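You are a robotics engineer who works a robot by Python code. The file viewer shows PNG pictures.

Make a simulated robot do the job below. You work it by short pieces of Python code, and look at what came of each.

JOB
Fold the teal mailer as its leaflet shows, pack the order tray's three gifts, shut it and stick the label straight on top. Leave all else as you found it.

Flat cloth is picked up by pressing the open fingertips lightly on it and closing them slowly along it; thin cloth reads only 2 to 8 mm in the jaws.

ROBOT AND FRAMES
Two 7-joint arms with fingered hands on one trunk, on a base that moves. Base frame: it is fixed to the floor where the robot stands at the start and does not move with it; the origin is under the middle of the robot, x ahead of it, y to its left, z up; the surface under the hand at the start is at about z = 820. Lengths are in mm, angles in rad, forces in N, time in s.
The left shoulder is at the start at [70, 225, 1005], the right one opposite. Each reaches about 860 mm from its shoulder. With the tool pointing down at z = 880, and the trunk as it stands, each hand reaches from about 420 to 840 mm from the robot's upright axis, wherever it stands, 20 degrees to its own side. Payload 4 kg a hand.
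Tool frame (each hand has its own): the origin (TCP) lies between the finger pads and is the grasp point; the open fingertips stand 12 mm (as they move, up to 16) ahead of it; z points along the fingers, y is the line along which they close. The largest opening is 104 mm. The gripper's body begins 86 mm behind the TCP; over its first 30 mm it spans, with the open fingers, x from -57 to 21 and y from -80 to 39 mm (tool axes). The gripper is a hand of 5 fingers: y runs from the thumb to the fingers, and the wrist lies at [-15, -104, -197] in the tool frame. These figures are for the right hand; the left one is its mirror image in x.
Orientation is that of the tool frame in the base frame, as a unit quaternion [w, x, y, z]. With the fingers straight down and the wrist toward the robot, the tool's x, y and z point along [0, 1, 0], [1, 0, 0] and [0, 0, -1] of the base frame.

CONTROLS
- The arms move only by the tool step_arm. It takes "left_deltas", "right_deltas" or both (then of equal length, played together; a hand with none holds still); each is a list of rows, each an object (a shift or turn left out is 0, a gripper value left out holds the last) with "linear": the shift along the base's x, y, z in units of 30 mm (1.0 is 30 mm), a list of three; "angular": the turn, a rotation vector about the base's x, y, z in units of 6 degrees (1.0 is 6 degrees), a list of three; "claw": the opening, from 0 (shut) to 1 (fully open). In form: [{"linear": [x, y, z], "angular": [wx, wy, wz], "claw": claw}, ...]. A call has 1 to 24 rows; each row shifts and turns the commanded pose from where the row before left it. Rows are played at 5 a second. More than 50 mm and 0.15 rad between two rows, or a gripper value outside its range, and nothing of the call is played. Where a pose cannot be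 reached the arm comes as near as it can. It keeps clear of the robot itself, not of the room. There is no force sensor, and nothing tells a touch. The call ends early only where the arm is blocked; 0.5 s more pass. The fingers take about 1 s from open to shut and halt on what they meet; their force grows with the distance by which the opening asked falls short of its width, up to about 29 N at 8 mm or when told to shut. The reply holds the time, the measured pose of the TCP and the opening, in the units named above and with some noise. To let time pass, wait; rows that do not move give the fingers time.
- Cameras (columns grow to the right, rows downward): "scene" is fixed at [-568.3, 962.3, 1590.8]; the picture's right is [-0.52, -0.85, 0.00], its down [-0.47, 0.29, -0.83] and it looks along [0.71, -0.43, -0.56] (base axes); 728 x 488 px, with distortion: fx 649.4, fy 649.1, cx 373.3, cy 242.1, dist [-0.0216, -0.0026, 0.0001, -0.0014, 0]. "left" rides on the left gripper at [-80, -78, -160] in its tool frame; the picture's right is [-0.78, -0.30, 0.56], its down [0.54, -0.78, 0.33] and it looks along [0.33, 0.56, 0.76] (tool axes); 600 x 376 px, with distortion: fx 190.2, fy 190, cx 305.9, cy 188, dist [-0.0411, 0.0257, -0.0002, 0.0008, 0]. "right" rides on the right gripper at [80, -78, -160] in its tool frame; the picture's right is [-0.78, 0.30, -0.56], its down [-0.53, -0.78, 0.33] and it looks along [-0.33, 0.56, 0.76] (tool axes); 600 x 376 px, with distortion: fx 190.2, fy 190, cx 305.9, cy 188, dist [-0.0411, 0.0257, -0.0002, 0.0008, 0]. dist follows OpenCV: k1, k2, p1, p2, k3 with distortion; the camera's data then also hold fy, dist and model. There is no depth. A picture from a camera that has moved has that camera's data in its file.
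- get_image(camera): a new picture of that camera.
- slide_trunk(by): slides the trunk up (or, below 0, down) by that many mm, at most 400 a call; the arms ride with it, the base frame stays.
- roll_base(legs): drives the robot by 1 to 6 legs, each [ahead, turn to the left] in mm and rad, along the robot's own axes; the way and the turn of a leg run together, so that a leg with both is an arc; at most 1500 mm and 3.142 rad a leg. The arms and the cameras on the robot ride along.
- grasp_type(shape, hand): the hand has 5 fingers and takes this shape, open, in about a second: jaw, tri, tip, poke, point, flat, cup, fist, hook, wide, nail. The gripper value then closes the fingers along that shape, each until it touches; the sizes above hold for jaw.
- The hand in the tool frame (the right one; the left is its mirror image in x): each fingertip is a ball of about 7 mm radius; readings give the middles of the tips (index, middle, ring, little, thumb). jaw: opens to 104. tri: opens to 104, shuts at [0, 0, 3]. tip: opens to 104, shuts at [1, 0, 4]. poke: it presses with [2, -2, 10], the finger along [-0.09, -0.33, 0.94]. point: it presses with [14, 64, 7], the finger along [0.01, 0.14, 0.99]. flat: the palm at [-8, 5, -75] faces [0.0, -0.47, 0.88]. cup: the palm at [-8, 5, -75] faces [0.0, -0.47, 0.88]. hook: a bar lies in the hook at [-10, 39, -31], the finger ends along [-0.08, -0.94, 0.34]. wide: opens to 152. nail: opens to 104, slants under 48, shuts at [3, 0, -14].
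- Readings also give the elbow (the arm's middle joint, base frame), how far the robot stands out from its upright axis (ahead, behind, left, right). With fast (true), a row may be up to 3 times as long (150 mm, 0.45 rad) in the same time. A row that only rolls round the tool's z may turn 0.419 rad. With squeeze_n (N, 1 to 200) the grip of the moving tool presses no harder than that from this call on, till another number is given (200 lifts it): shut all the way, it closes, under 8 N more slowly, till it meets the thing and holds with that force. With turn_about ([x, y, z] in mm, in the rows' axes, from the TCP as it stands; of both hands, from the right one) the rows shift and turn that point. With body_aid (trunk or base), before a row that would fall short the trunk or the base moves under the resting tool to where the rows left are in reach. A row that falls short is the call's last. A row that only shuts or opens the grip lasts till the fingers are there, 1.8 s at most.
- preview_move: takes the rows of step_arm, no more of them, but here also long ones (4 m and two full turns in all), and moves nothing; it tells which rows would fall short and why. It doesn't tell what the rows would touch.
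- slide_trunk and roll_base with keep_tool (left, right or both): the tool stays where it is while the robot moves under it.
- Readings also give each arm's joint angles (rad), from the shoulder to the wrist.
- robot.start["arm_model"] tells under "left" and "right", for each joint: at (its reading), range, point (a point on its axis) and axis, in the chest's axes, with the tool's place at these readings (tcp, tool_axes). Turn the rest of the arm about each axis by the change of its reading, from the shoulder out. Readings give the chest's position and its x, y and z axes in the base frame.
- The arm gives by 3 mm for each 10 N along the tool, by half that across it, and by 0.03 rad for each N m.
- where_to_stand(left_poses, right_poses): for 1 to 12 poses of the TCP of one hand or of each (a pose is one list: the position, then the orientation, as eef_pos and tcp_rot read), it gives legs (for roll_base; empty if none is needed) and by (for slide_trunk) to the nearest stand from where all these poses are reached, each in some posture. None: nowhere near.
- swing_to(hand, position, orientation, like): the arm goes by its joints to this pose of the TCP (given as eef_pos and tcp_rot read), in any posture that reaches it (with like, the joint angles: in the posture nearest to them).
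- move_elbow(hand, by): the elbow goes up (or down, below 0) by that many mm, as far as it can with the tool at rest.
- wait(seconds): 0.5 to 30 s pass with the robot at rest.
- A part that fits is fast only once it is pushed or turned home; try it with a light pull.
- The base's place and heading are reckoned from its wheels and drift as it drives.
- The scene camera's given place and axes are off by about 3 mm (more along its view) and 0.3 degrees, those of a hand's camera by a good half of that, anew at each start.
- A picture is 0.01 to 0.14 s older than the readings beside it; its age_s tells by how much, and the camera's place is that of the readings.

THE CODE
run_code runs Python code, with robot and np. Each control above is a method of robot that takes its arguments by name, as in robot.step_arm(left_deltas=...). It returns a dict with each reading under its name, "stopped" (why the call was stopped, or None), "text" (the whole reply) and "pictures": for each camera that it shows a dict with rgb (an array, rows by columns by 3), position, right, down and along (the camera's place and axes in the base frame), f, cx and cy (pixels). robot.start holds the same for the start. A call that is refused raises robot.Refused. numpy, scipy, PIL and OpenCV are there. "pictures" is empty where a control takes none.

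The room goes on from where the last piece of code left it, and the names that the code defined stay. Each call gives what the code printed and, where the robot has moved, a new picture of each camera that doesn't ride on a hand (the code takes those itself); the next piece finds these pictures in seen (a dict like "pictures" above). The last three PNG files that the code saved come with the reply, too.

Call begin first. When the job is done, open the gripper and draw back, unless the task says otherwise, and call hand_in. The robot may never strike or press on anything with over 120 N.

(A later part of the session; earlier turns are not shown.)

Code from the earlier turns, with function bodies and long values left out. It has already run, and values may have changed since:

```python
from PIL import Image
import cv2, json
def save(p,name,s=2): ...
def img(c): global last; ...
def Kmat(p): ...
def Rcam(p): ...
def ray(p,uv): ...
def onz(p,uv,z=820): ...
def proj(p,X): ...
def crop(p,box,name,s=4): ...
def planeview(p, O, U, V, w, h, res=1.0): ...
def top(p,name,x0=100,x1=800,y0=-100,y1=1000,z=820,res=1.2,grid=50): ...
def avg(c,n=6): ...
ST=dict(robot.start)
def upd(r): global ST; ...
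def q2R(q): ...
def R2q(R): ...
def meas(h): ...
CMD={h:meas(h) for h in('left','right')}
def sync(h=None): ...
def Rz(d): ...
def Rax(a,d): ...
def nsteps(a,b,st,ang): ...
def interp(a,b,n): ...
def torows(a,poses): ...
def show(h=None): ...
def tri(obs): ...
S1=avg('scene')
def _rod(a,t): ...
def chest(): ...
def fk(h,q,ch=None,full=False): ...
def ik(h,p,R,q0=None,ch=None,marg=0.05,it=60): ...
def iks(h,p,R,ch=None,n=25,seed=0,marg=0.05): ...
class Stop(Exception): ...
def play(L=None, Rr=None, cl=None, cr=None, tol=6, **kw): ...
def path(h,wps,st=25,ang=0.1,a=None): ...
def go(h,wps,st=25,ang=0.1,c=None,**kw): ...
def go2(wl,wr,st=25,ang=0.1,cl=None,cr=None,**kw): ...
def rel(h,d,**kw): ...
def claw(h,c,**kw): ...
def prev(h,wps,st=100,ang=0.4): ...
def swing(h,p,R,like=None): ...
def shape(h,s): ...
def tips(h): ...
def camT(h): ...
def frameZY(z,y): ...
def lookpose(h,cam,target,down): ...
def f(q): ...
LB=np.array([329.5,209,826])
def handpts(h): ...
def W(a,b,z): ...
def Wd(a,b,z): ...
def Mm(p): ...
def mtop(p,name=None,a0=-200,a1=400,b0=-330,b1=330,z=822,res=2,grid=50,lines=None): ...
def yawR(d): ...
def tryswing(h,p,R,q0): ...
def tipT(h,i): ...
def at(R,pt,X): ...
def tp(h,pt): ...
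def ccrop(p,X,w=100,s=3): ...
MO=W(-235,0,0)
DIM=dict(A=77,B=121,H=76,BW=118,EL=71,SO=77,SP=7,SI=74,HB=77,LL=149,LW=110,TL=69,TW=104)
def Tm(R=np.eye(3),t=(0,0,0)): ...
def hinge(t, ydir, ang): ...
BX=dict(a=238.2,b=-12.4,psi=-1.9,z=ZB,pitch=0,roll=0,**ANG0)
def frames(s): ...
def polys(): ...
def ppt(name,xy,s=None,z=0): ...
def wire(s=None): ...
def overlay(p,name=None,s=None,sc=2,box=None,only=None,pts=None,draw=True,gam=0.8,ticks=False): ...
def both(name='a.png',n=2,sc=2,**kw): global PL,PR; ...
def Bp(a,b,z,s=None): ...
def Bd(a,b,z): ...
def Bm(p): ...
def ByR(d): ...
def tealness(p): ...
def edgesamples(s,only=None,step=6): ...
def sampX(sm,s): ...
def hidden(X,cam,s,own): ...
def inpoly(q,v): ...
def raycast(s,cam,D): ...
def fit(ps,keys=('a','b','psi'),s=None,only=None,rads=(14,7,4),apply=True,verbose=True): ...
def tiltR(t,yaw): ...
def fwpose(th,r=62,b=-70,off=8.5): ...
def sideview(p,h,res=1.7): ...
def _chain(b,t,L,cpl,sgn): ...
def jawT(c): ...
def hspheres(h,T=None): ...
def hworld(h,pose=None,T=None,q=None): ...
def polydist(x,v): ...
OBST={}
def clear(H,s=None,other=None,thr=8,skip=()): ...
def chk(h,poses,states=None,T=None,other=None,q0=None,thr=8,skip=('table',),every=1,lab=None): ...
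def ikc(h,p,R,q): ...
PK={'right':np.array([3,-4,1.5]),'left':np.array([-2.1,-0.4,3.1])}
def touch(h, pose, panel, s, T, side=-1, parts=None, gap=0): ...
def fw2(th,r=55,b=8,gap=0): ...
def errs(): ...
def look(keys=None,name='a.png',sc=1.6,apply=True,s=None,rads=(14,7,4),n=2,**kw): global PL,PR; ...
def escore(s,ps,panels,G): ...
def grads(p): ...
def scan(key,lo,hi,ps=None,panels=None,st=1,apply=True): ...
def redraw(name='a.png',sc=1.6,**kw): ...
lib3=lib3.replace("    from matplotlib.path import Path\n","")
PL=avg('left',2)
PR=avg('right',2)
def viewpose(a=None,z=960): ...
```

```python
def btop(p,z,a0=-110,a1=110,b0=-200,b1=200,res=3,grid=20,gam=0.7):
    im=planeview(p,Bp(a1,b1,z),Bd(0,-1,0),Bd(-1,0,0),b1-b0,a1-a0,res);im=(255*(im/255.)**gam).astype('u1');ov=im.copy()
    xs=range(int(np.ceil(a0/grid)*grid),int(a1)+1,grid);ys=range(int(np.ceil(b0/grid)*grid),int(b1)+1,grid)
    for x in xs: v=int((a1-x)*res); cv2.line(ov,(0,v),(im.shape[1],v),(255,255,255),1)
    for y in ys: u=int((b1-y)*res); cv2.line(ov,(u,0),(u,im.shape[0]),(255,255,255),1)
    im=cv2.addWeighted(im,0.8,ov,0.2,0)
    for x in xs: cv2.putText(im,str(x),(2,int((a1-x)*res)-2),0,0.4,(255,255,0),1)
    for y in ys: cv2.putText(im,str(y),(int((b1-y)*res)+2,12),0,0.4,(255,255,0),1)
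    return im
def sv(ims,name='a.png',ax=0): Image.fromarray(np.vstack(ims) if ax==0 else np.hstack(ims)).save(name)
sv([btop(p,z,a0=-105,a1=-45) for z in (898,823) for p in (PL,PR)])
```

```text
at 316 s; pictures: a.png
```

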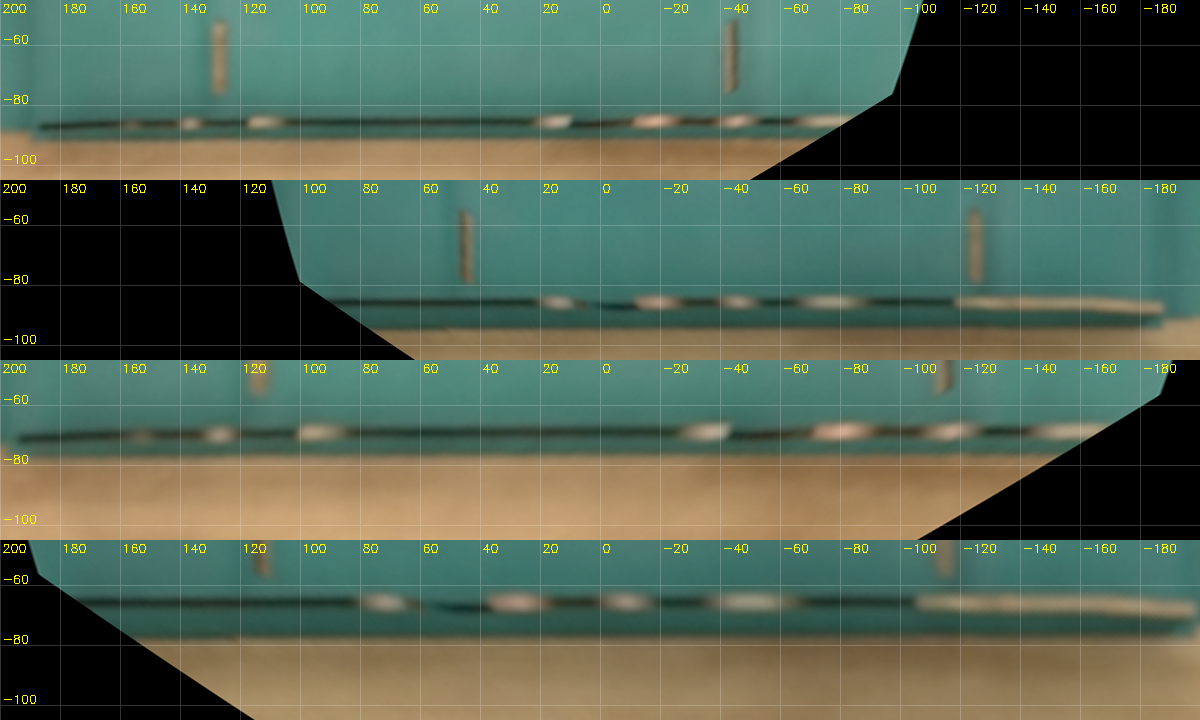

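```python
ZB=821.5;BX.update(z=ZB,F=83,a=116,b=-4.7,psi=1.8);DIM.update(A=76,H=76.5,HB=78)
def Pp(name,x,y,z=0,s=None): return ppt(name,[x,y],s,z)
def pinchF(s,x=-30,dep=21,slip=0):
    Fm=frames(s)['F'];R=Rax(Fm[:3,0],slip)@frameZY(-Fm[:3,1],Fm[:3,2])
    return (Pp('F',x,DIM['H']-dep-3,0,s),R)
def lerp(s0,s1,t): return {k:s0[k]+(s1[k]-s0[k])*t for k in s0}
def tiltK(s,t):
    s2=dict(s,pitch=t,K=s['K']+t);d=DIM['A']*(1-np.cos(np.radians(t)))
    s2['a']+=d*np.cos(np.radians(s['psi']));s2['b']+=d*np.sin(np.radians(s['psi']));s2['z']+=DIM['A']*np.sin(np.radians(t));return s2
s0=dict(BX);s1=dict(BX,a=78,b=-30);s2=dict(s1,psi=90);s3=dict(s2,a=130)
SS=[lerp(s0,s1,t) for t in np.linspace(0,1,6)]+[lerp(s1,s2,t) for t in np.linspace(0,1,25)[1:]]+[lerp(s2,s3,t) for t in np.linspace(0,1,7)[1:]]
q=chk('right',[pinchF(s) for s in SS],SS,T='jaw0',every=5,skip=('F',))
ST_=[tiltK(s3,t) for t in range(0,61,10)]
Rl=Rax(Wd(1,0,0),-45)@yawR(-90);hl=at(Rl,PK['left'],Pp('K',0,35,9,s3));print(Mm(MO+Rl[:,2]))
chk('left',[hl]*2,[ST_[0],ST_[-1]],T='poke',skip=())
chk('right',[pinchF(s) for s in ST_],ST_,T='jaw0',q0=q,other=hworld('left',hl,'poke'),skip=('F',))
print(min(np.min(polydist(np.c_[wire(s)['T'][:,:2],np.zeros(8)],OBST['tray'][1])) for s in SS))
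```

```text
0 ik 0.0 mg 0.37 {}
5 ik 0.0 mg 0.23 {}
10 ik 0.0 mg 0.24 {}
15 ik 0.0 mg 0.36 {}
20 ik 0.0 mg 0.57 {}
25 ik 0.0 mg 0.83 {}
30 ik 0.0 mg 0.81 {}
35 ik 0.0 mg 0.74 {}
[-0.         -0.70710678 -0.70710678]
0 ik 0.0 mg 0.66 {'It-K': 0, 'It-table': 1, 'Tp-LID': 5, 'Tp-table': 6, 'Tm-LID': 7}
1 ik 0.0 mg 0.7 {'It-K': 0, 'It-table': 1, 'Tp-LID': 5, 'Tp-table': 6, 'Tm-LID': 7}
0 ik 0.0 mg 0.74 {}
1 ik 0.0 mg 0.7 {}
2 ik 0.0 mg 0.64 {}
3 ik 0.0 mg 0.57 {}
4 ik 0.0 mg 0.5 {}
5 ik 0.0 mg 0.39 {}
6 ik 0.0 mg 0.15 {}
25.52260995720943
at 316 s; pictures: none, as the robot has not moved
```

```python
go('left',[(W(110,260,1000),yawR(-35))],st=25,tol=9)
P0=pinchF(BX)
go('right',[(Bp(-70,-60,940),P0[1]),(P0[0]+[0,0,50],P0[1])],st=25,tol=9,c=0.3);upd(robot.wait(seconds=0.5))
go('right',[P0],st=12,tol=9);print(Bm(tips('right')))
claw('right',0,squeeze_n=15,tol=9);upd(robot.wait(seconds=0.5));print(Bm(tips('right')),ST['right_grip_width'],errs())
look(('a','b','psi'),apply=False);
```

```text
ERR {'right': np.float64(12.98117536455008)}
left pos [  77.2  743.1 1001.6] err [-2.8 -0.7  1.6] rerr [ 0.  -0.3  0.2] grip 73.5 elbow [-280.4, 947.2, 1168.6] q [1.215, 1.182, -1.194, 1.974, 1.333, -1.033, 0.22]
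right pos [ 67.3 437.1 885.6] err [-5.  -0.1 12. ] rerr [0.1 0.2 0.2] grip 14.4 elbow [-46.2, 87.5, 994.3] q [0.74, 0.499, -1.234, 2.161, 0.157, -1.627, 1.239]
Traceback (most recent call last):
  File "code50", line 5, in <module>
    go('right',[P0],st=12,tol=9);print(Bm(tips('right')))
    ~~^^^^^^^^^^^^^^^^^^^^^^^^^^
Stop
at 324 s; pictures: scene
```

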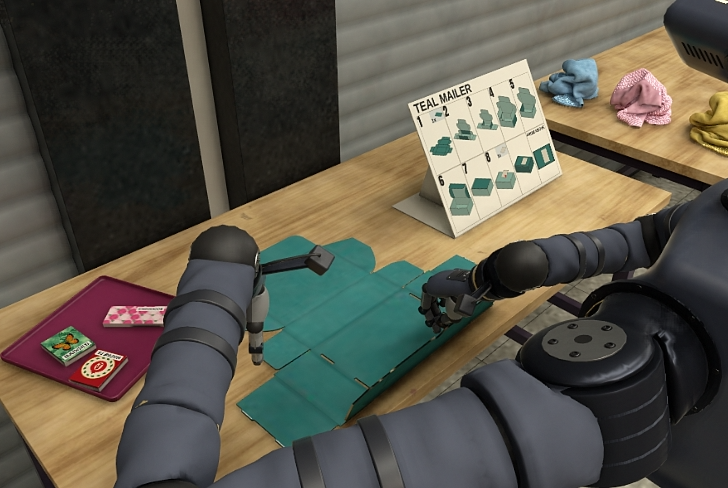

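```python
print(ST['right_fingertips'],Bm(tips('right')))
look(None,name='b.png',draw=False,sc=1.5)
rel('right',[0,0,45],st=10,tol=15);print(ST['right_fingertips'],ST['right_grip_width'],errs())
look(('a','b','psi'),apply=False,sc=1.5);
```

```text
[[6.4, -3.3, -5.7], [-9.6, -3.7, -7.5], [-27.8, 23.4, 0.8], [-42.2, 25.5, -11.3], [-0.7, 10.1, -8.0]] [[-91.2 -22.4 890.9]
 [-91.8 -38.5 892.6]
 [-63.8 -56.5 887.5]
 [-63.1 -71.  899.7]
 [-78.1 -29.5 894.7]]
[[6.0, -3.6, -4.3], [-10.3, -2.2, -6.9], [-27.8, 23.4, 0.8], [-42.2, 25.5, -11.3], [-0.7, 7.4, -5.8]] 14.2 [[2.0, 0.7, -1.8], [-0.3, -0.4, 1.0]]
fit {'a': (110.6, 0.2), 'b': (-4.8, 0.3), 'psi': (2.0, 0.1)} n [240, 279] med 0.69
at 332 s; pictures: scene, b.png, a.png
```

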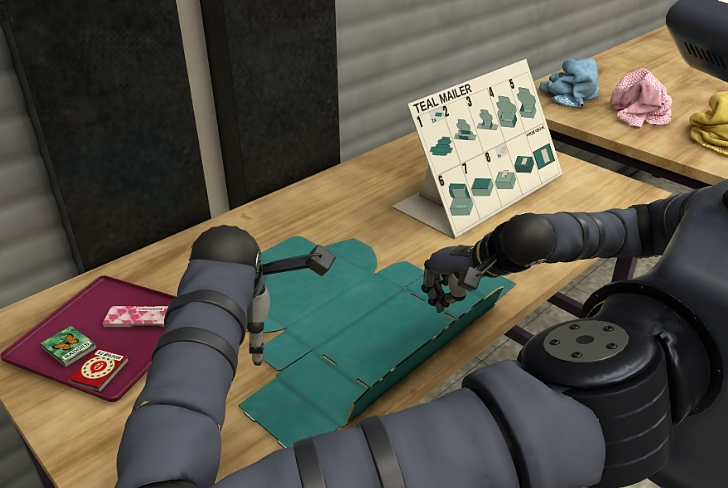

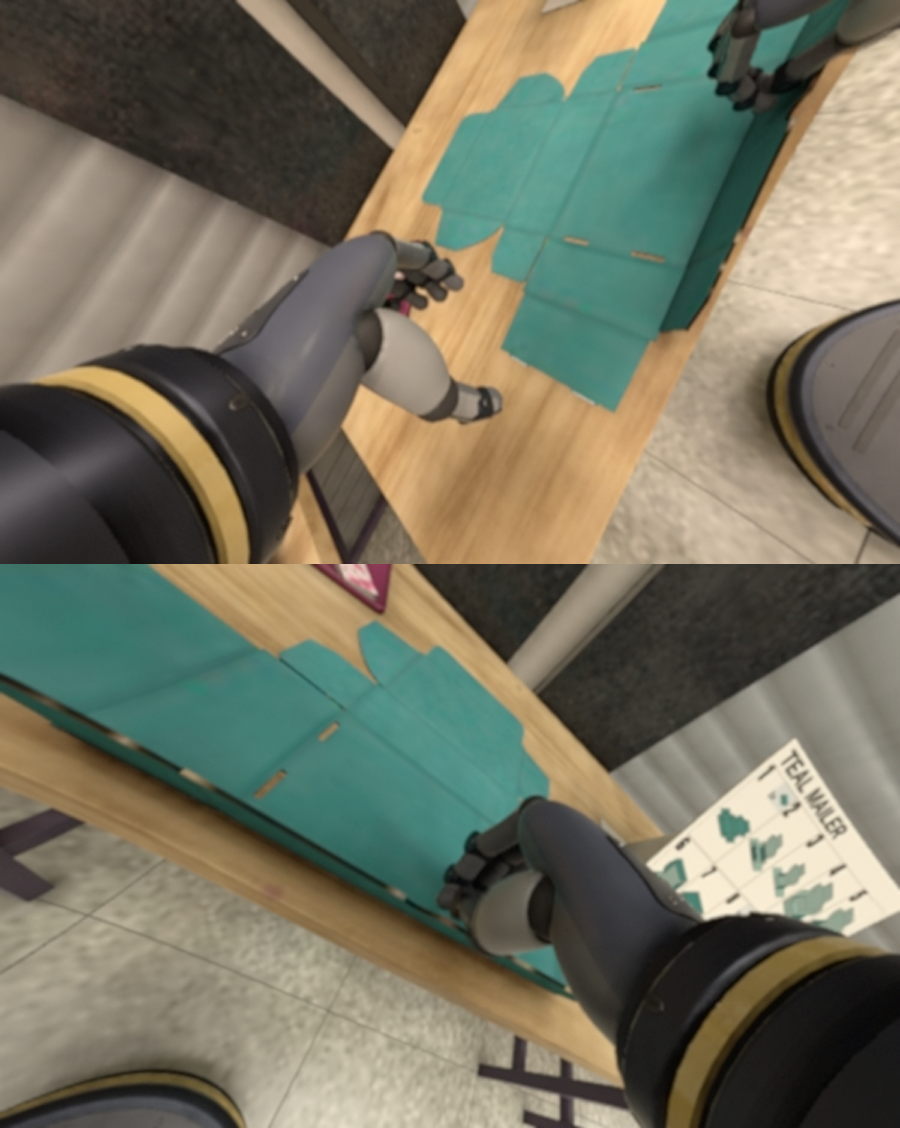

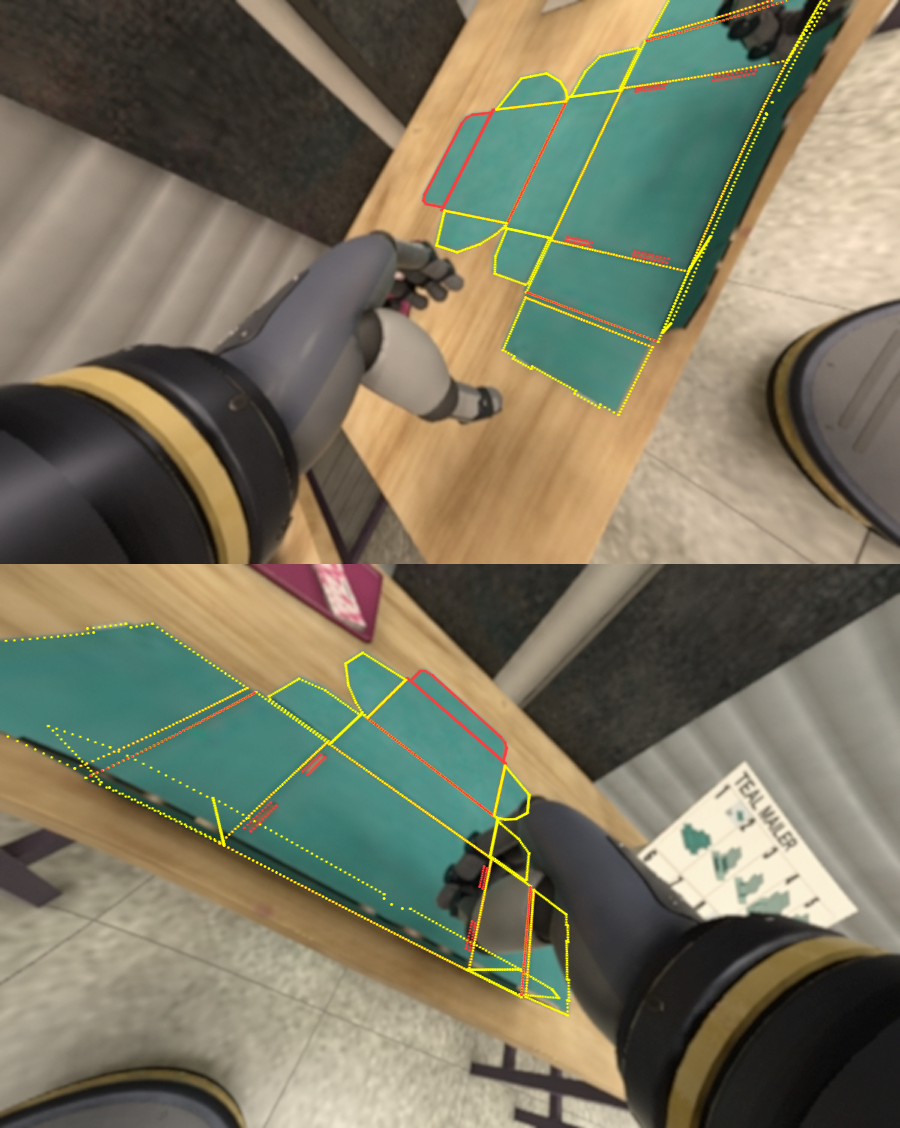

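```python
go('right',[(W(76,-215,960),yawR(20))],st=25,tol=9)
claw('right',1,squeeze_n=200);upd(robot.wait(seconds=1));print(ST['right_fingertips'],ST['right_grip_width'])
if ST['right_grip_width']<90:
    shape('right','flat');upd(robot.wait(seconds=1));print(ST['right_fingertips']);shape('right','jaw')
claw('right',0.4);print(ST['right_fingertips'],ST['right_grip_width'])
viewpose()
BX.update(a=111,F=72)
look(('a','b','psi','F'));scan('F',55,100,panels=['F','FL','FR'],apply=False);print(ST['time_s'])
upd(robot.wait(seconds=30));look(('a','b','psi','F'));scan('F',55,100,panels=['F','FL','FR'],apply=False)
```

```text
[[6.0, 58.6, 2.9], [-10.8, 58.9, 4.1], [-28.0, 59.0, -0.1], [-42.9, 55.2, -17.8], [-0.1, -59.7, 1.8]] 95.8
[[6.0, 27.1, 3.8], [-11.8, 28.4, 3.9], [-27.5, 29.2, 0.2], [-42.8, 31.2, -12.6], [-0.5, -28.1, 3.8]] 41.7
fit {'a': (112.2, 0.2), 'b': (-6.1, 0.2), 'psi': (1.9, 0.0), 'F': (71.5, 0.2)} n [261, 258] med 0.62
scan F [(79.0, 12.07), (73.0, 10.29)]
347.8
fit {'a': (112.2, 0.2), 'b': (-6.1, 0.2), 'psi': (1.9, 0.0), 'F': (71.5, 0.2)} n [262, 258] med 0.62
scan F [(79.0, 12.13), (73.0, 10.24), (100.0, 2.96)]
at 378 s; pictures: scene, a.png
```

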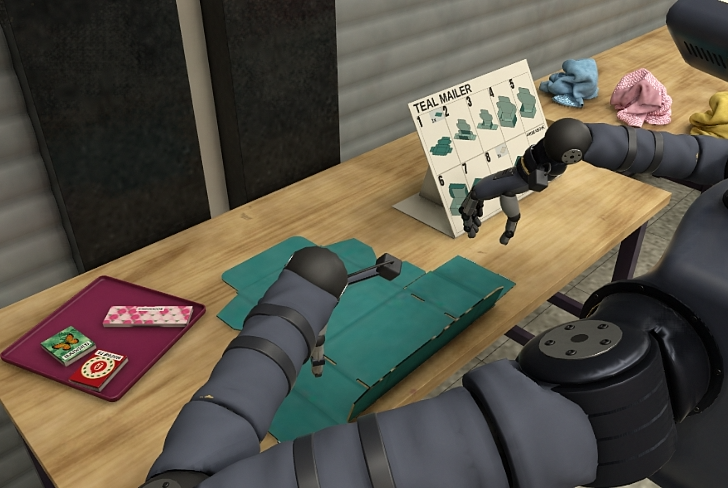

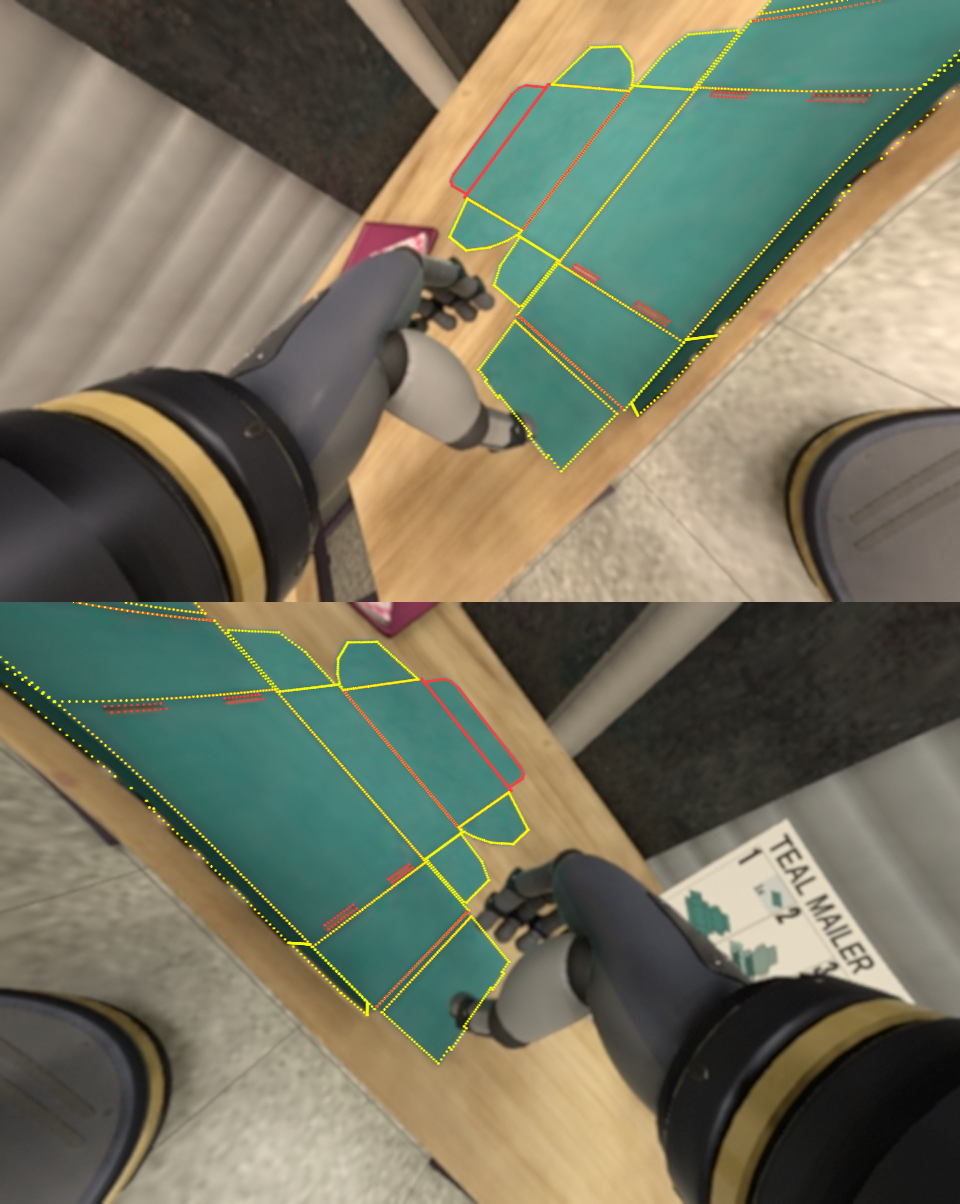

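```python
BX.update(F=73)
go('left',[(W(110,260,1000),yawR(-35))],st=25,tol=9)
P0=pinchF(BX,slip=0)
go('right',[(Bp(-80,-60,935),ByR(0)),(P0[0]-P0[1][:,2]*45,P0[1])],st=25,tol=9,c=0.35);upd(robot.wait(seconds=0.5));print(ST['right_grip_width'])
assert ST['right_grip_width']>30
go('right',[P0],st=12,tol=7);print(Bm(tips('right')))
claw('right',0,squeeze_n=15,tol=9);upd(robot.wait(seconds=0.5));print(Bm(tips('right')),ST['right_grip_width'],errs())
look(('a','b','psi'),apply=False,sc=1.4);
```

```text
38.4
[[ -64.6  -23.9  872.4]
 [ -63.6  -41.2  872.1]
 [ -64.6  -58.   876.3]
 [ -65.9  -72.3  889. ]
 [-112.7  -29.9  859.7]]
[[-84.9 -22.9 866.2]
 [-84.6 -41.  869.1]
 [-87.1 -57.9 870.4]
 [-91.4 -73.3 882.7]
 [-98.6 -29.4 865. ]] 0.2 [[2.6, -1.3, -2.1], [2.1, 0.3, -1.8]]
fit {'a': (110.1, 0.1), 'b': (-7.4, 0.3), 'psi': (1.0, 0.1)} n [277, 258] med 0.38
at 386 s; pictures: scene, a.png
```

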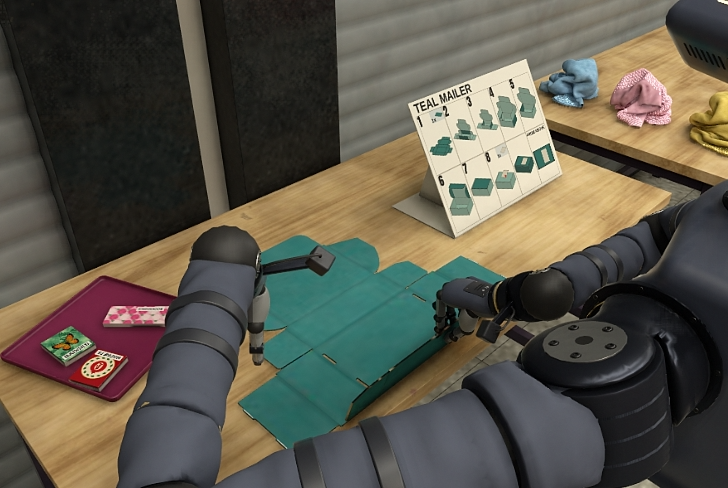

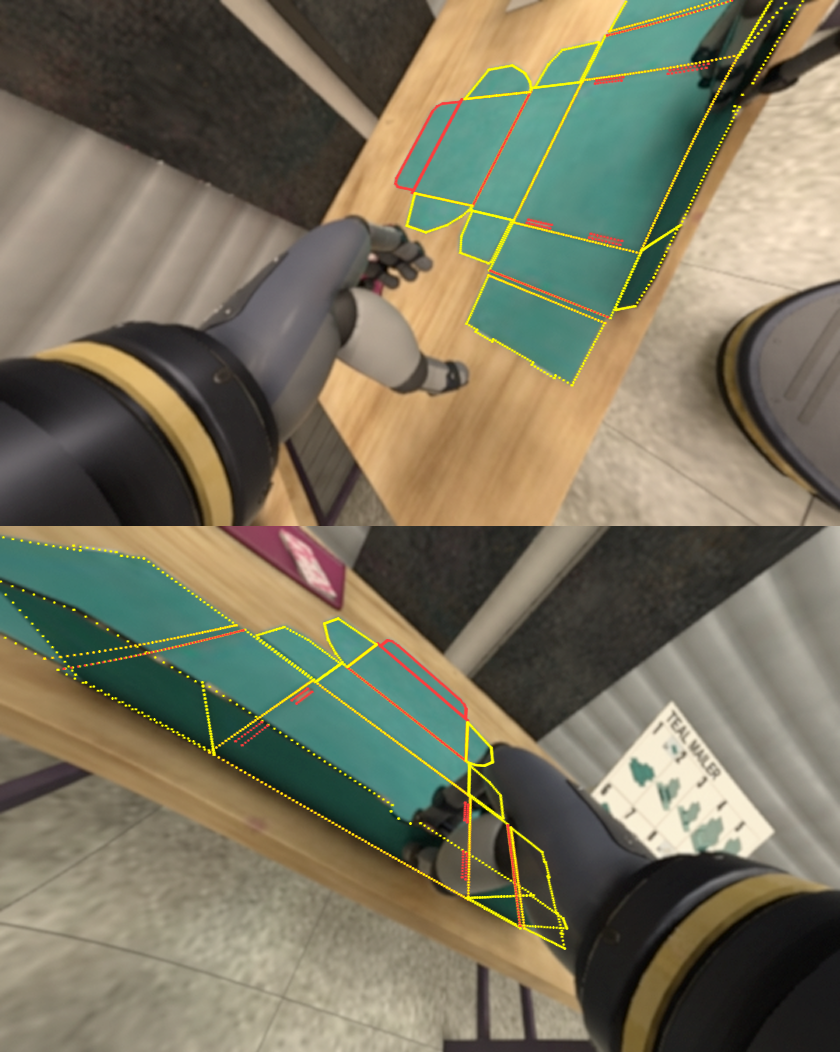

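```python
BX.update(a=110.1,b=-7.4,psi=1.0)
def carry(h,s_from,s_to,n,lift=0,panel='base'):
    G=np.linalg.inv(frames(s_from)[panel])@Tm(CMD[h][1],CMD[h][0]);out=[]
    for t in np.linspace(0,1,n+1)[1:]:
        T=frames(lerp(s_from,s_to,t))[panel]@G;out.append((T[:3,3]+[0,0,lift],T[:3,:3]))
    return out
rel('right',[0,0,3],tol=9)
s1=dict(BX,a=80,b=-30);play(Rr=carry('right',BX,s1,6),tol=9);BX.update(s1)
s2=dict(BX,psi=45);play(Rr=carry('right',BX,s2,18),tol=9);BX.update(s2)
look(('a','b','psi'),apply=False,sc=1.4,rads=(25,14,7,4));
```

```text
fit {'a': (77.8, 0.5), 'b': (7.6, 1.2), 'psi': (23.8, 0.1)} n [31, 147] med 0.3
at 393 s; pictures: scene, a.png
```

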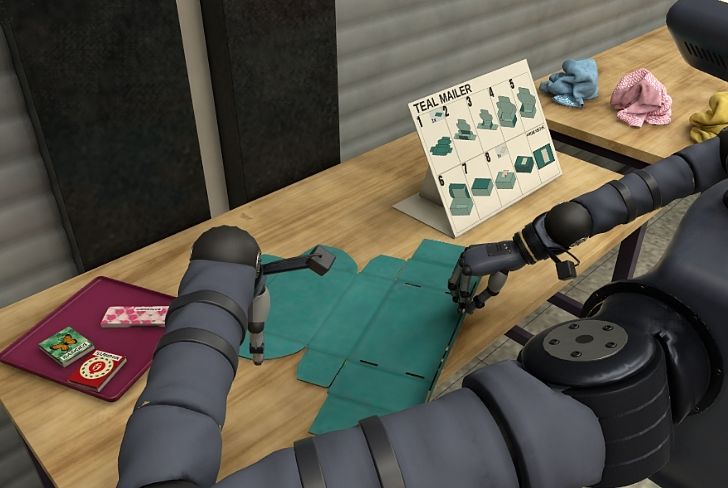

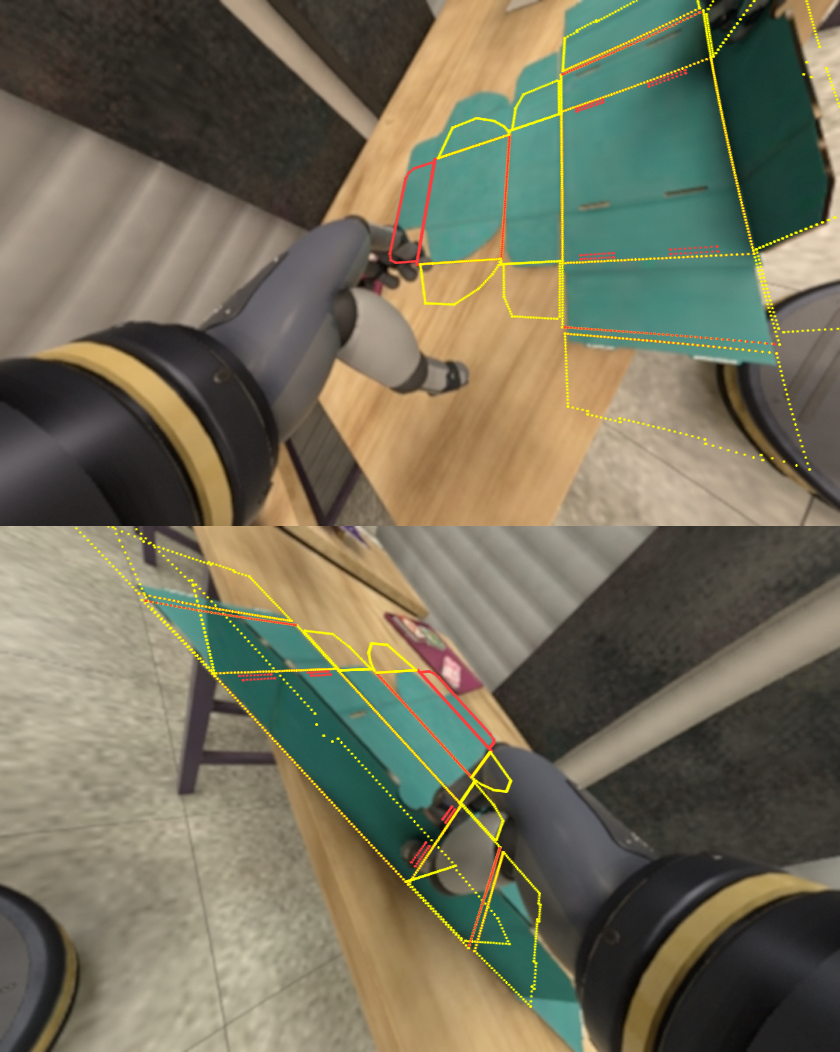

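```python
gp=Mm(meas('right')[0]);print(gp)
def from_grasp(h,psi,rel_xy):
    g=Mm(meas(h)[0]);d=Rz(psi)@np.array([rel_xy[0],rel_xy[1],0]);return dict(BX,a=g[0]-d[0],b=g[1]-d[1],psi=psi)
BX.update(from_grasp('right',24,(-90,-28)));fit([PL,PR],keys=('a','b','psi','F'),rads=(14,7,4));redraw(sc=1.3)
Sx=avg('scene',3)
A=mtop(S1,a0=250,a1=700,b0=100,b1=550,z=835,res=1.5);B=mtop(Sx,a0=250,a1=700,b0=100,b1=550,z=835,res=1.5);sv([A,B],'b.png',1)
print(Mm(wire()['T']).round())
```

```text
[  41.47722428 -112.23481683  874.1       ]
fit {'a': (104.7, 0.2), 'b': (-52.4, 0.2), 'psi': (23.9, 0.0), 'F': (78.5, 0.2)} n [247, 268] med 0.13
[[339. 166. 822.]
 [424. -25. 822.]
 [470.  -4. 822.]
 [479.   7. 822.]
 [479.  21. 822.]
 [410. 176. 822.]
 [399. 186. 822.]
 [385. 186. 822.]]
at 393 s; pictures: a.png, b.png
```

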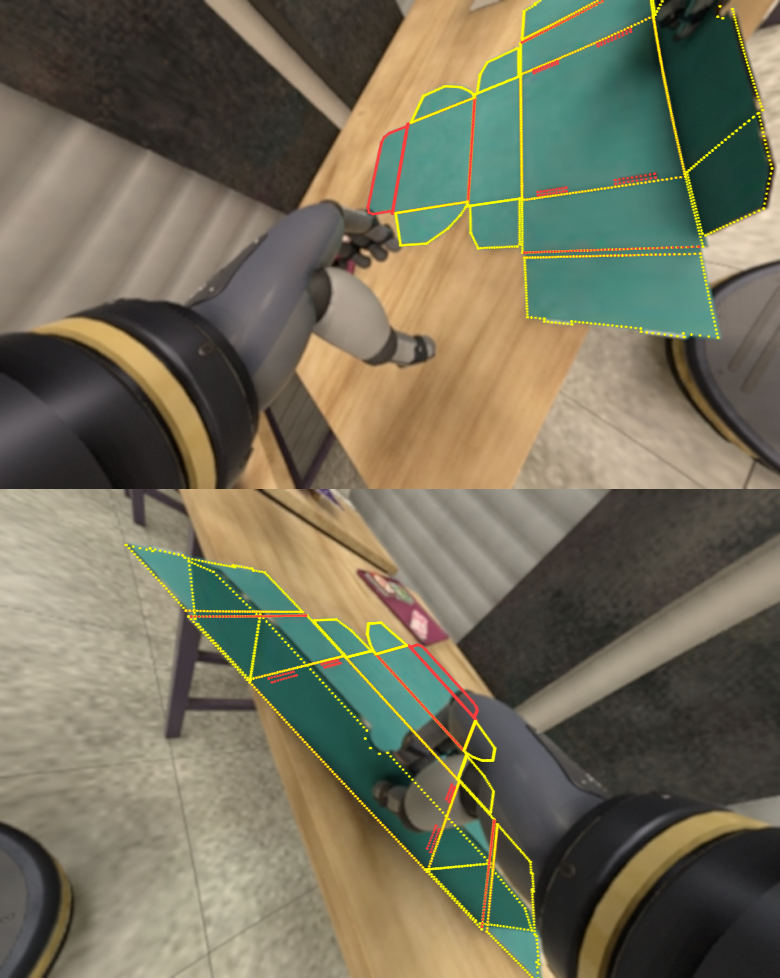

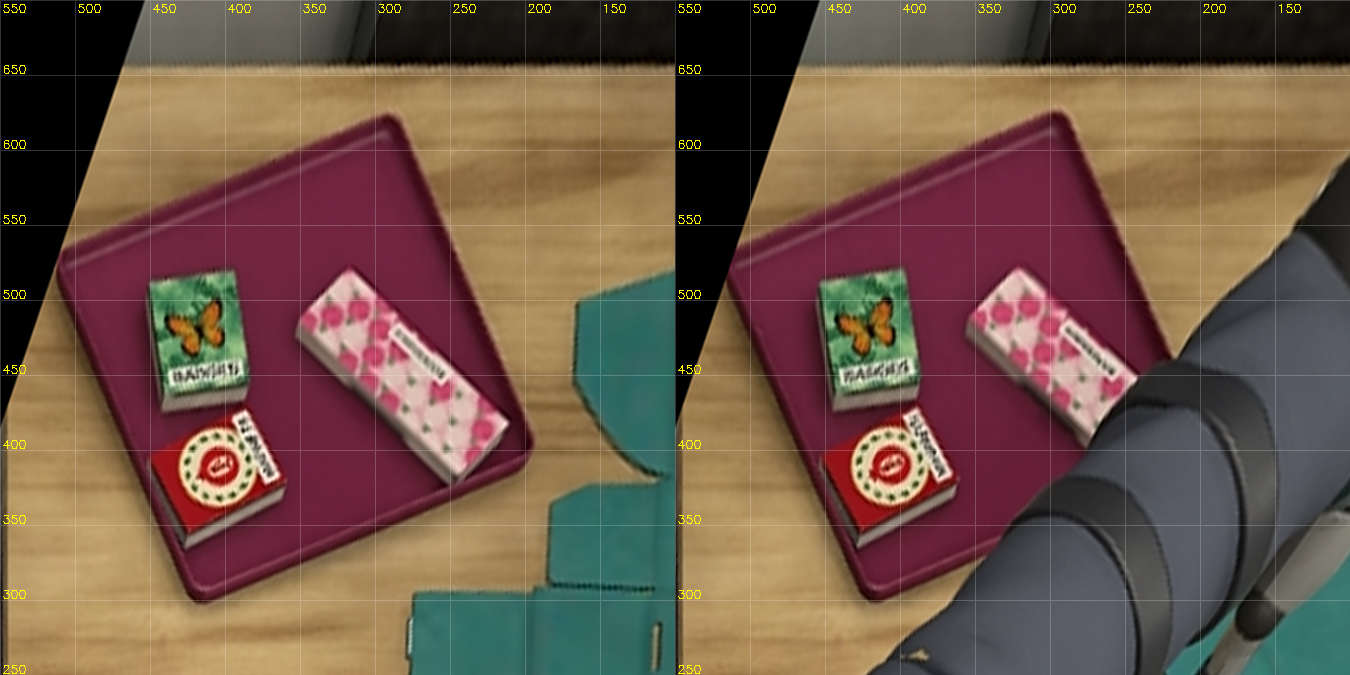

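```python
OBST['tray']=(Tm(t=(0,0,815)),np.array([W(a,b,0)[:2] for a,b in ((390,195),(628,288),(530,519),(294,420))]))
LFOOT=np.array([LB[:2],[422.6,-202.5],[605,-161],[511.7,250.9]]);print(Mm(np.c_[LFOOT,np.zeros(4)]).round())
def flatclear(s):
    P=np.concatenate([np.concatenate([np.linspace(v[i-1],v[i],12) for i in range(len(v))]) for v in wire(s).values()]);P=P[P[:,2]<850];P[:,2]=0
    return round(polydist(P,OBST['tray'][1]).min()),round(polydist(P,LFOOT).min())
print(flatclear(BX))
for c in ((75,-55),(65,-45),(60,-35),(55,-30)):
    print(c,[flatclear(dict(BX,a=c[0],b=c[1],psi=p)) for p in range(24,91,8)])
go('right',[(None,Rz(-19)@CMD['right'][1])],ang=0.05,tol=9)
look(('a','b','psi','F'),sc=1.2);print(ST['right_fingertips'])
```

```text
[[ 235. -317.    0.]
 [ 234. -739.    0.]
 [ 422. -739.    0.]
 [ 422. -316.    0.]]
(9, 15)
(75, -55) [(22, 22), (28, 28), (30, 21), (25, 23), (27, 47), (47, 76), (73, 108), (91, 144), (113, 174)]
(65, -45) [(23, 35), (32, 42), (31, 35), (24, 34), (33, 57), (52, 86), (79, 118), (97, 154), (118, 184)]
(60, -35) [(23, 47), (30, 53), (29, 46), (21, 45), (33, 67), (53, 96), (79, 128), (97, 164), (119, 194)]
(55, -30) [(26, 53), (32, 60), (30, 53), (23, 52), (36, 72), (56, 101), (82, 133), (100, 169), (121, 199)]
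fit {'a': (99.3, 0.2), 'b': (-45.3, 0.2), 'psi': (28.1, 0.1), 'F': (79.5, 0.5)} n [220, 243] med 0.41
[[10.5, -0.6, 3.2], [-10.9, 2.0, 1.7], [-28.5, 1.2, -0.3], [-40.2, 2.1, -12.1], [1.1, -12.1, 3.3]]
at 395 s; pictures: scene, a.png
```

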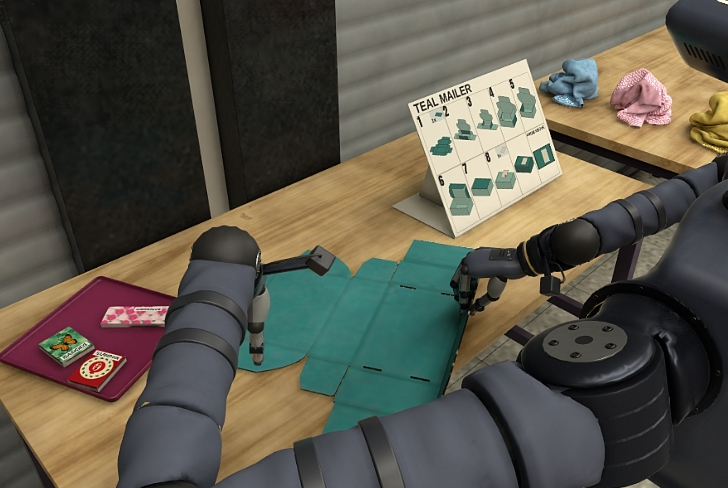

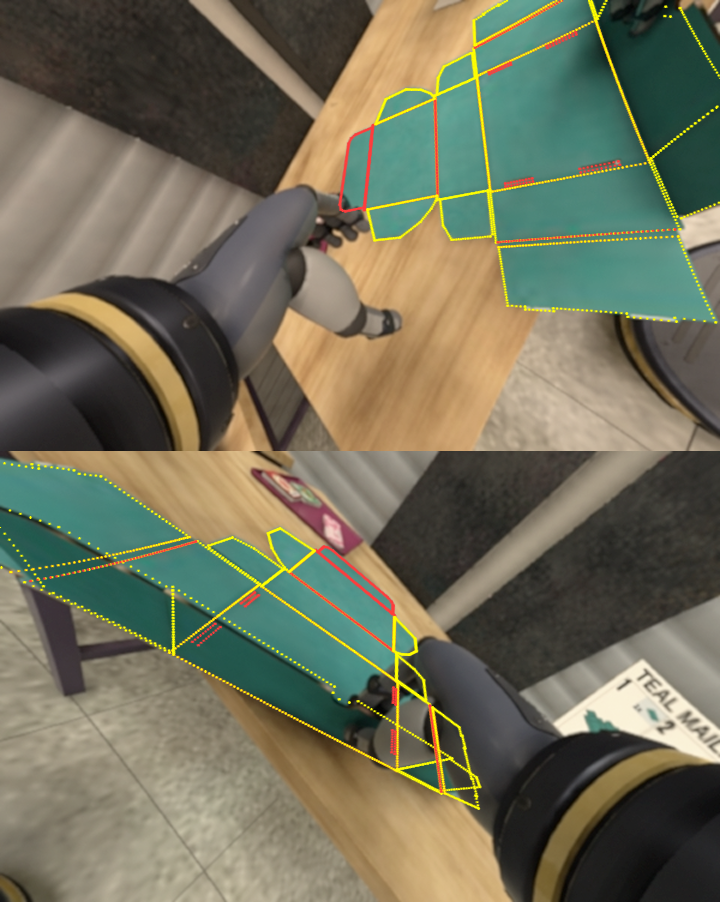

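```python
claw('right',0,squeeze_n=25,tol=9)
def stepto(h,tgt,n,keys=('a','b','psi'),rads=(20,10,5),**kw):
    P=carry(h,BX,tgt,n);play(**{('L' if h=='left' else 'Rr'):P},tol=9);BX.update(tgt)
    look(keys,sc=1.2,rads=rads,n=1);print('  clear',flatclear(BX),'hand yaw',round(np.degrees(np.arctan2(*(Mm(MO+CMD[h][1][:,0])[[0,1]]*[-1,1]))),1))
stepto('right',dict(BX,a=55,b=-45),8)
for i in range(3):
    stepto('right',dict(BX,a=55,b=-45,psi=BX['psi']+10),6)
    if min(flatclear(BX))<10: break
```

```text
fit {'a': (64.7, 0.5), 'b': (-39.9, 1.6), 'psi': (16.3, 0.1)} n [77, 205] med 0.37
  clear (38, 38) hand yaw 26.9
fit {'a': (70.6, 0.2), 'b': (-71.2, 0.3), 'psi': (21.8, 0.1)} n [207, 271] med 0.4
  clear (43, 10) hand yaw 36.9
fit {'a': (55.8, 0.2), 'b': (-46.1, 0.3), 'psi': (30.6, 0.0)} n [196, 276] med 0.37
  clear (38, 43) hand yaw 46.9
fit {'a': (52.9, 0.2), 'b': (-45.0, 0.2), 'psi': (41.9, 0.1)} n [190, 270] med 0.38
  clear (40, 42) hand yaw 56.9
at 403 s; pictures: scene, a.png
```

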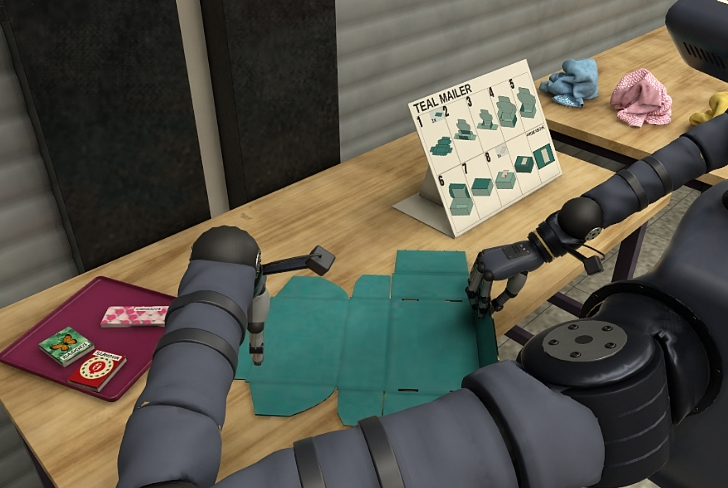

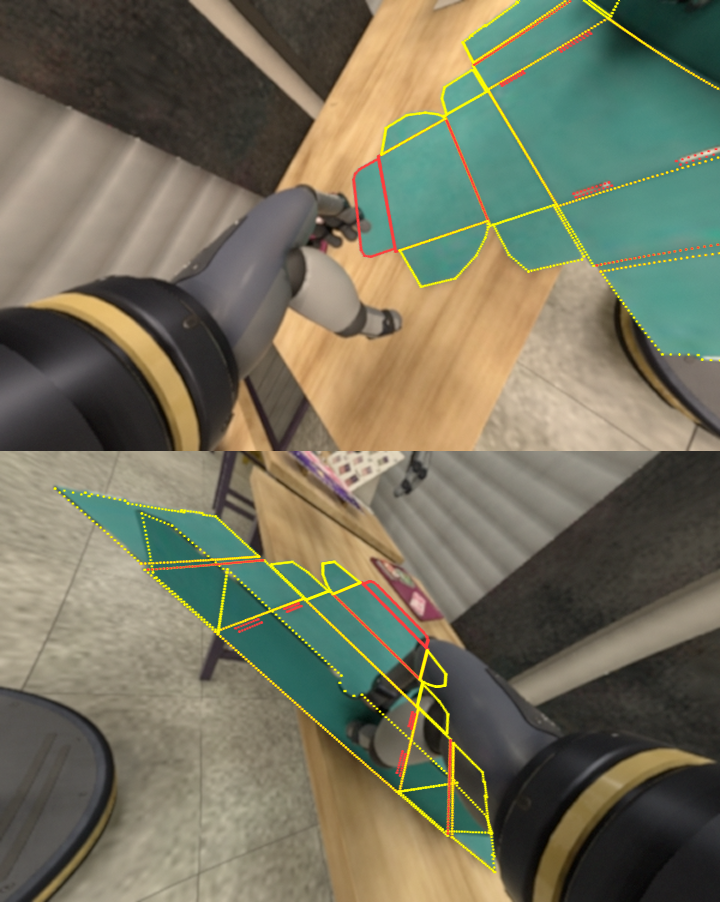

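```python
for a,b,d in ((55,-45,14),(70,-42,14),(95,-38,10),(128,-32,4)):
    stepto('right',dict(BX,a=a,b=b,psi=BX['psi']+d),8)
    if min(flatclear(BX))<10: break
show();redraw(sc=1.4)
```

```text
fit {'a': (56.9, 0.2), 'b': (-47.8, 0.2), 'psi': (54.8, 0.1)} n [207, 278] med 0.4
  clear (39, 50) hand yaw 70.9
fit {'a': (64.9, 0.2), 'b': (-41.6, 0.2), 'psi': (71.0, 0.0)} n [213, 270] med 0.59
  clear (74, 118) hand yaw 84.9
fit {'a': (91.3, 0.3), 'b': (-38.4, 0.1), 'psi': (83.5, 0.0)} n [211, 289] med 0.39
  clear (79, 177) hand yaw 94.9
fit {'a': (126.0, 0.3), 'b': (-35.4, 0.1), 'psi': (90.0, 0.0)} n [217, 293] med 0.39
  clear (64, 200) hand yaw 98.9
left pos [ 83.  743.  998.1] err [ 3.  -0.8 -1.9] rerr [ 0.1 -0.1  0.2] grip 73.5 elbow [-281.0, 946.6, 1170.5] q [1.218, 1.178, -1.194, 1.97, 1.333, -1.035, 0.22]
right pos [207.5 383.1 873.7] err [ 2.6 -0.7 -1. ] rerr [ 0.1  0.1 -0.3] grip 0.2 elbow [44.7, 107.9, 1179.3] q [1.513, 0.489, -2.159, 0.976, -0.152, 1.105, 1.232]
at 411 s; pictures: scene, a.png
```

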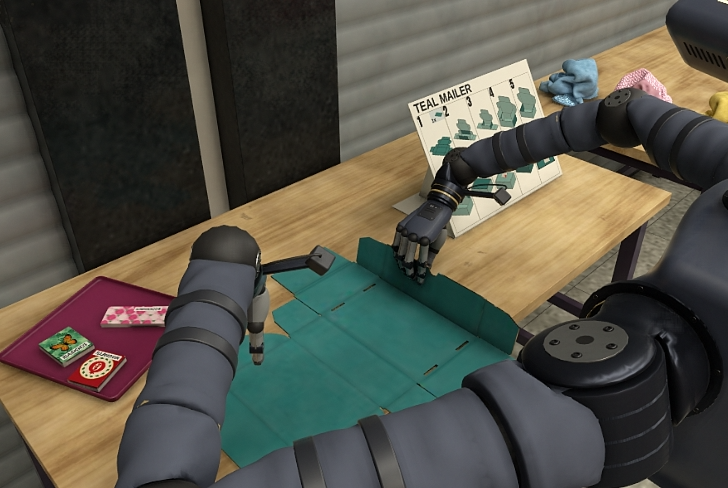

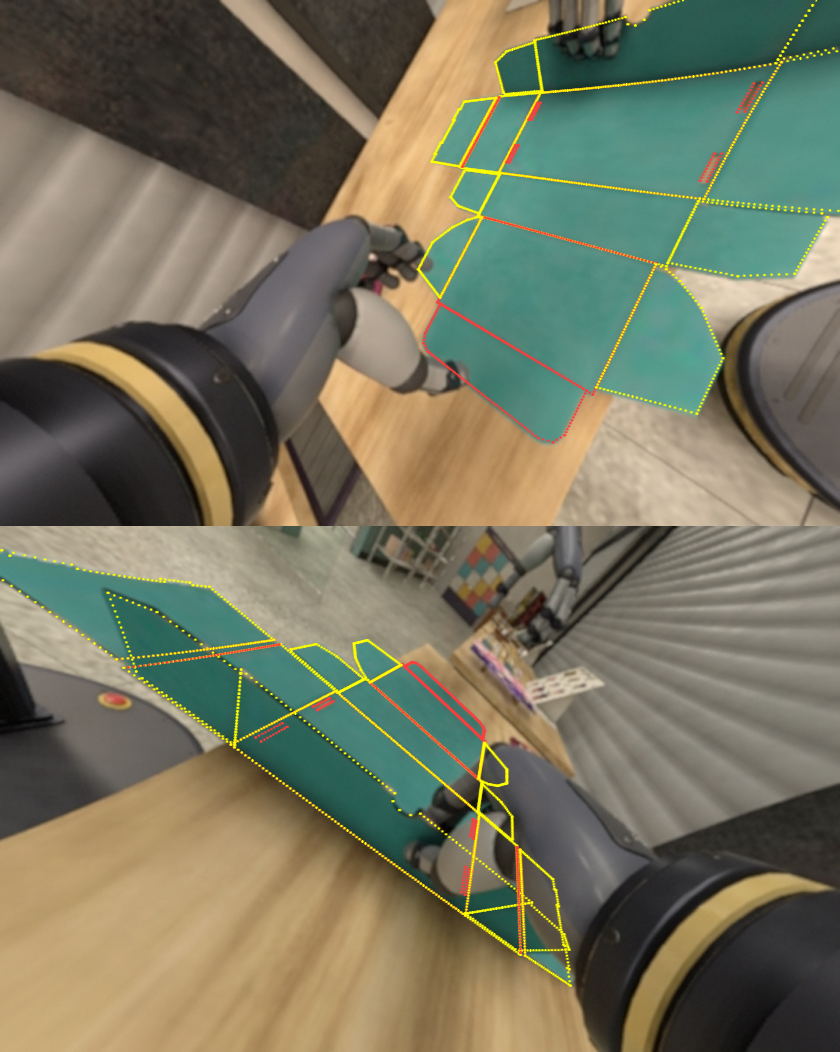

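```python
go('right',[(None,Rz(-7)@CMD['right'][1])],ang=0.05,tol=9)
shape('left','poke');upd(robot.wait(seconds=1));print(ST['left_fingertips'])
PK['left']=tipT('left',0)
look(('a','b','psi','F'),n=1)
Rl=Rax(Wd(1,0,0),-38)@yawR(-80)
hl=lambda z:at(Rl,PK['left'],Pp('K',15,30,z))
chk('left',path('left',[hl(60),hl(9)]),every=4,skip=())
def carryS(h,S,panel='base',s0=None):
    G=np.linalg.inv(frames(s0 or BX)[panel])@Tm(CMD[h][1],CMD[h][0]);out=[]
    for s in S:
        T=frames(s)[panel]@G;out.append((T[:3,3],T[:3,:3]))
    return out
TS=[tiltK(BX,t) for t in range(3,70,3)];TP=carryS('right',TS)
chk('right',TP,TS,other=hworld('left',hl(9)),skip=('F',),every=4)
print(robot.preview_move(right_deltas=torows(CMD['right'],TP))['text'])
```

```text
left poke [[-2.9, 5.3, 4.7], [8.2, -2.8, -41.1], [24.6, -6.7, -50.5], [38.2, -9.1, -54.1], [-11.1, 2.3, -40.0]] 0.0
[[-2.1, 0.6, 2.7], [9.2, -4.4, -47.3], [24.9, -6.5, -54.5], [38.1, -7.6, -62.3], [-6.1, -3.0, -40.6]]
fit {'a': (134.1, 0.2), 'b': (-33.7, 0.2), 'psi': (84.3, 0.0), 'F': (78.2, 0.8)} n [222, 296] med 0.41
0 ik 0.0 mg 0.56 {}
4 ik 0.0 mg 0.74 {}
8 ik 0.0 mg 0.94 {}
12 ik 0.0 mg 0.78 {}
13 ik 0.0 mg 0.75 {'It-K': 0, 'It-table': 2}
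0 ik 0.0 mg 0.57 {}
4 ik 0.0 mg 0.84 {}
8 ik 0.0 mg 0.81 {}
12 ik 0.0 mg 0.66 {}
16 ik 0.0 mg 0.43 {}
20 ik 0.0 mg 0.1 {}
22 ik 17.5 mg 0.05 {}
right hand would fall short: row 22, 23 (row 22: the arm is stretched; short by 7.0 mm and 0.035 rad; no clear posture reaches the last pose from here; it does with the base 100.0 mm ahead and 0.0 to the left; it does with the tool turned by [0.436, -0.157, 0.244] rad about the base axes; with body_aid the robot looks for a place from which the rows are in reach)
right fingertips at the last pose, as now bent (base frame): [[181.0, 532.0, 983.0], [197.0, 536.0, 983.0], [213.0, 539.0, 985.0], [227.0, 553.0, 989.0], [190.0, 527.0, 994.0]]
at 415 s; pictures: scene, a.png
```

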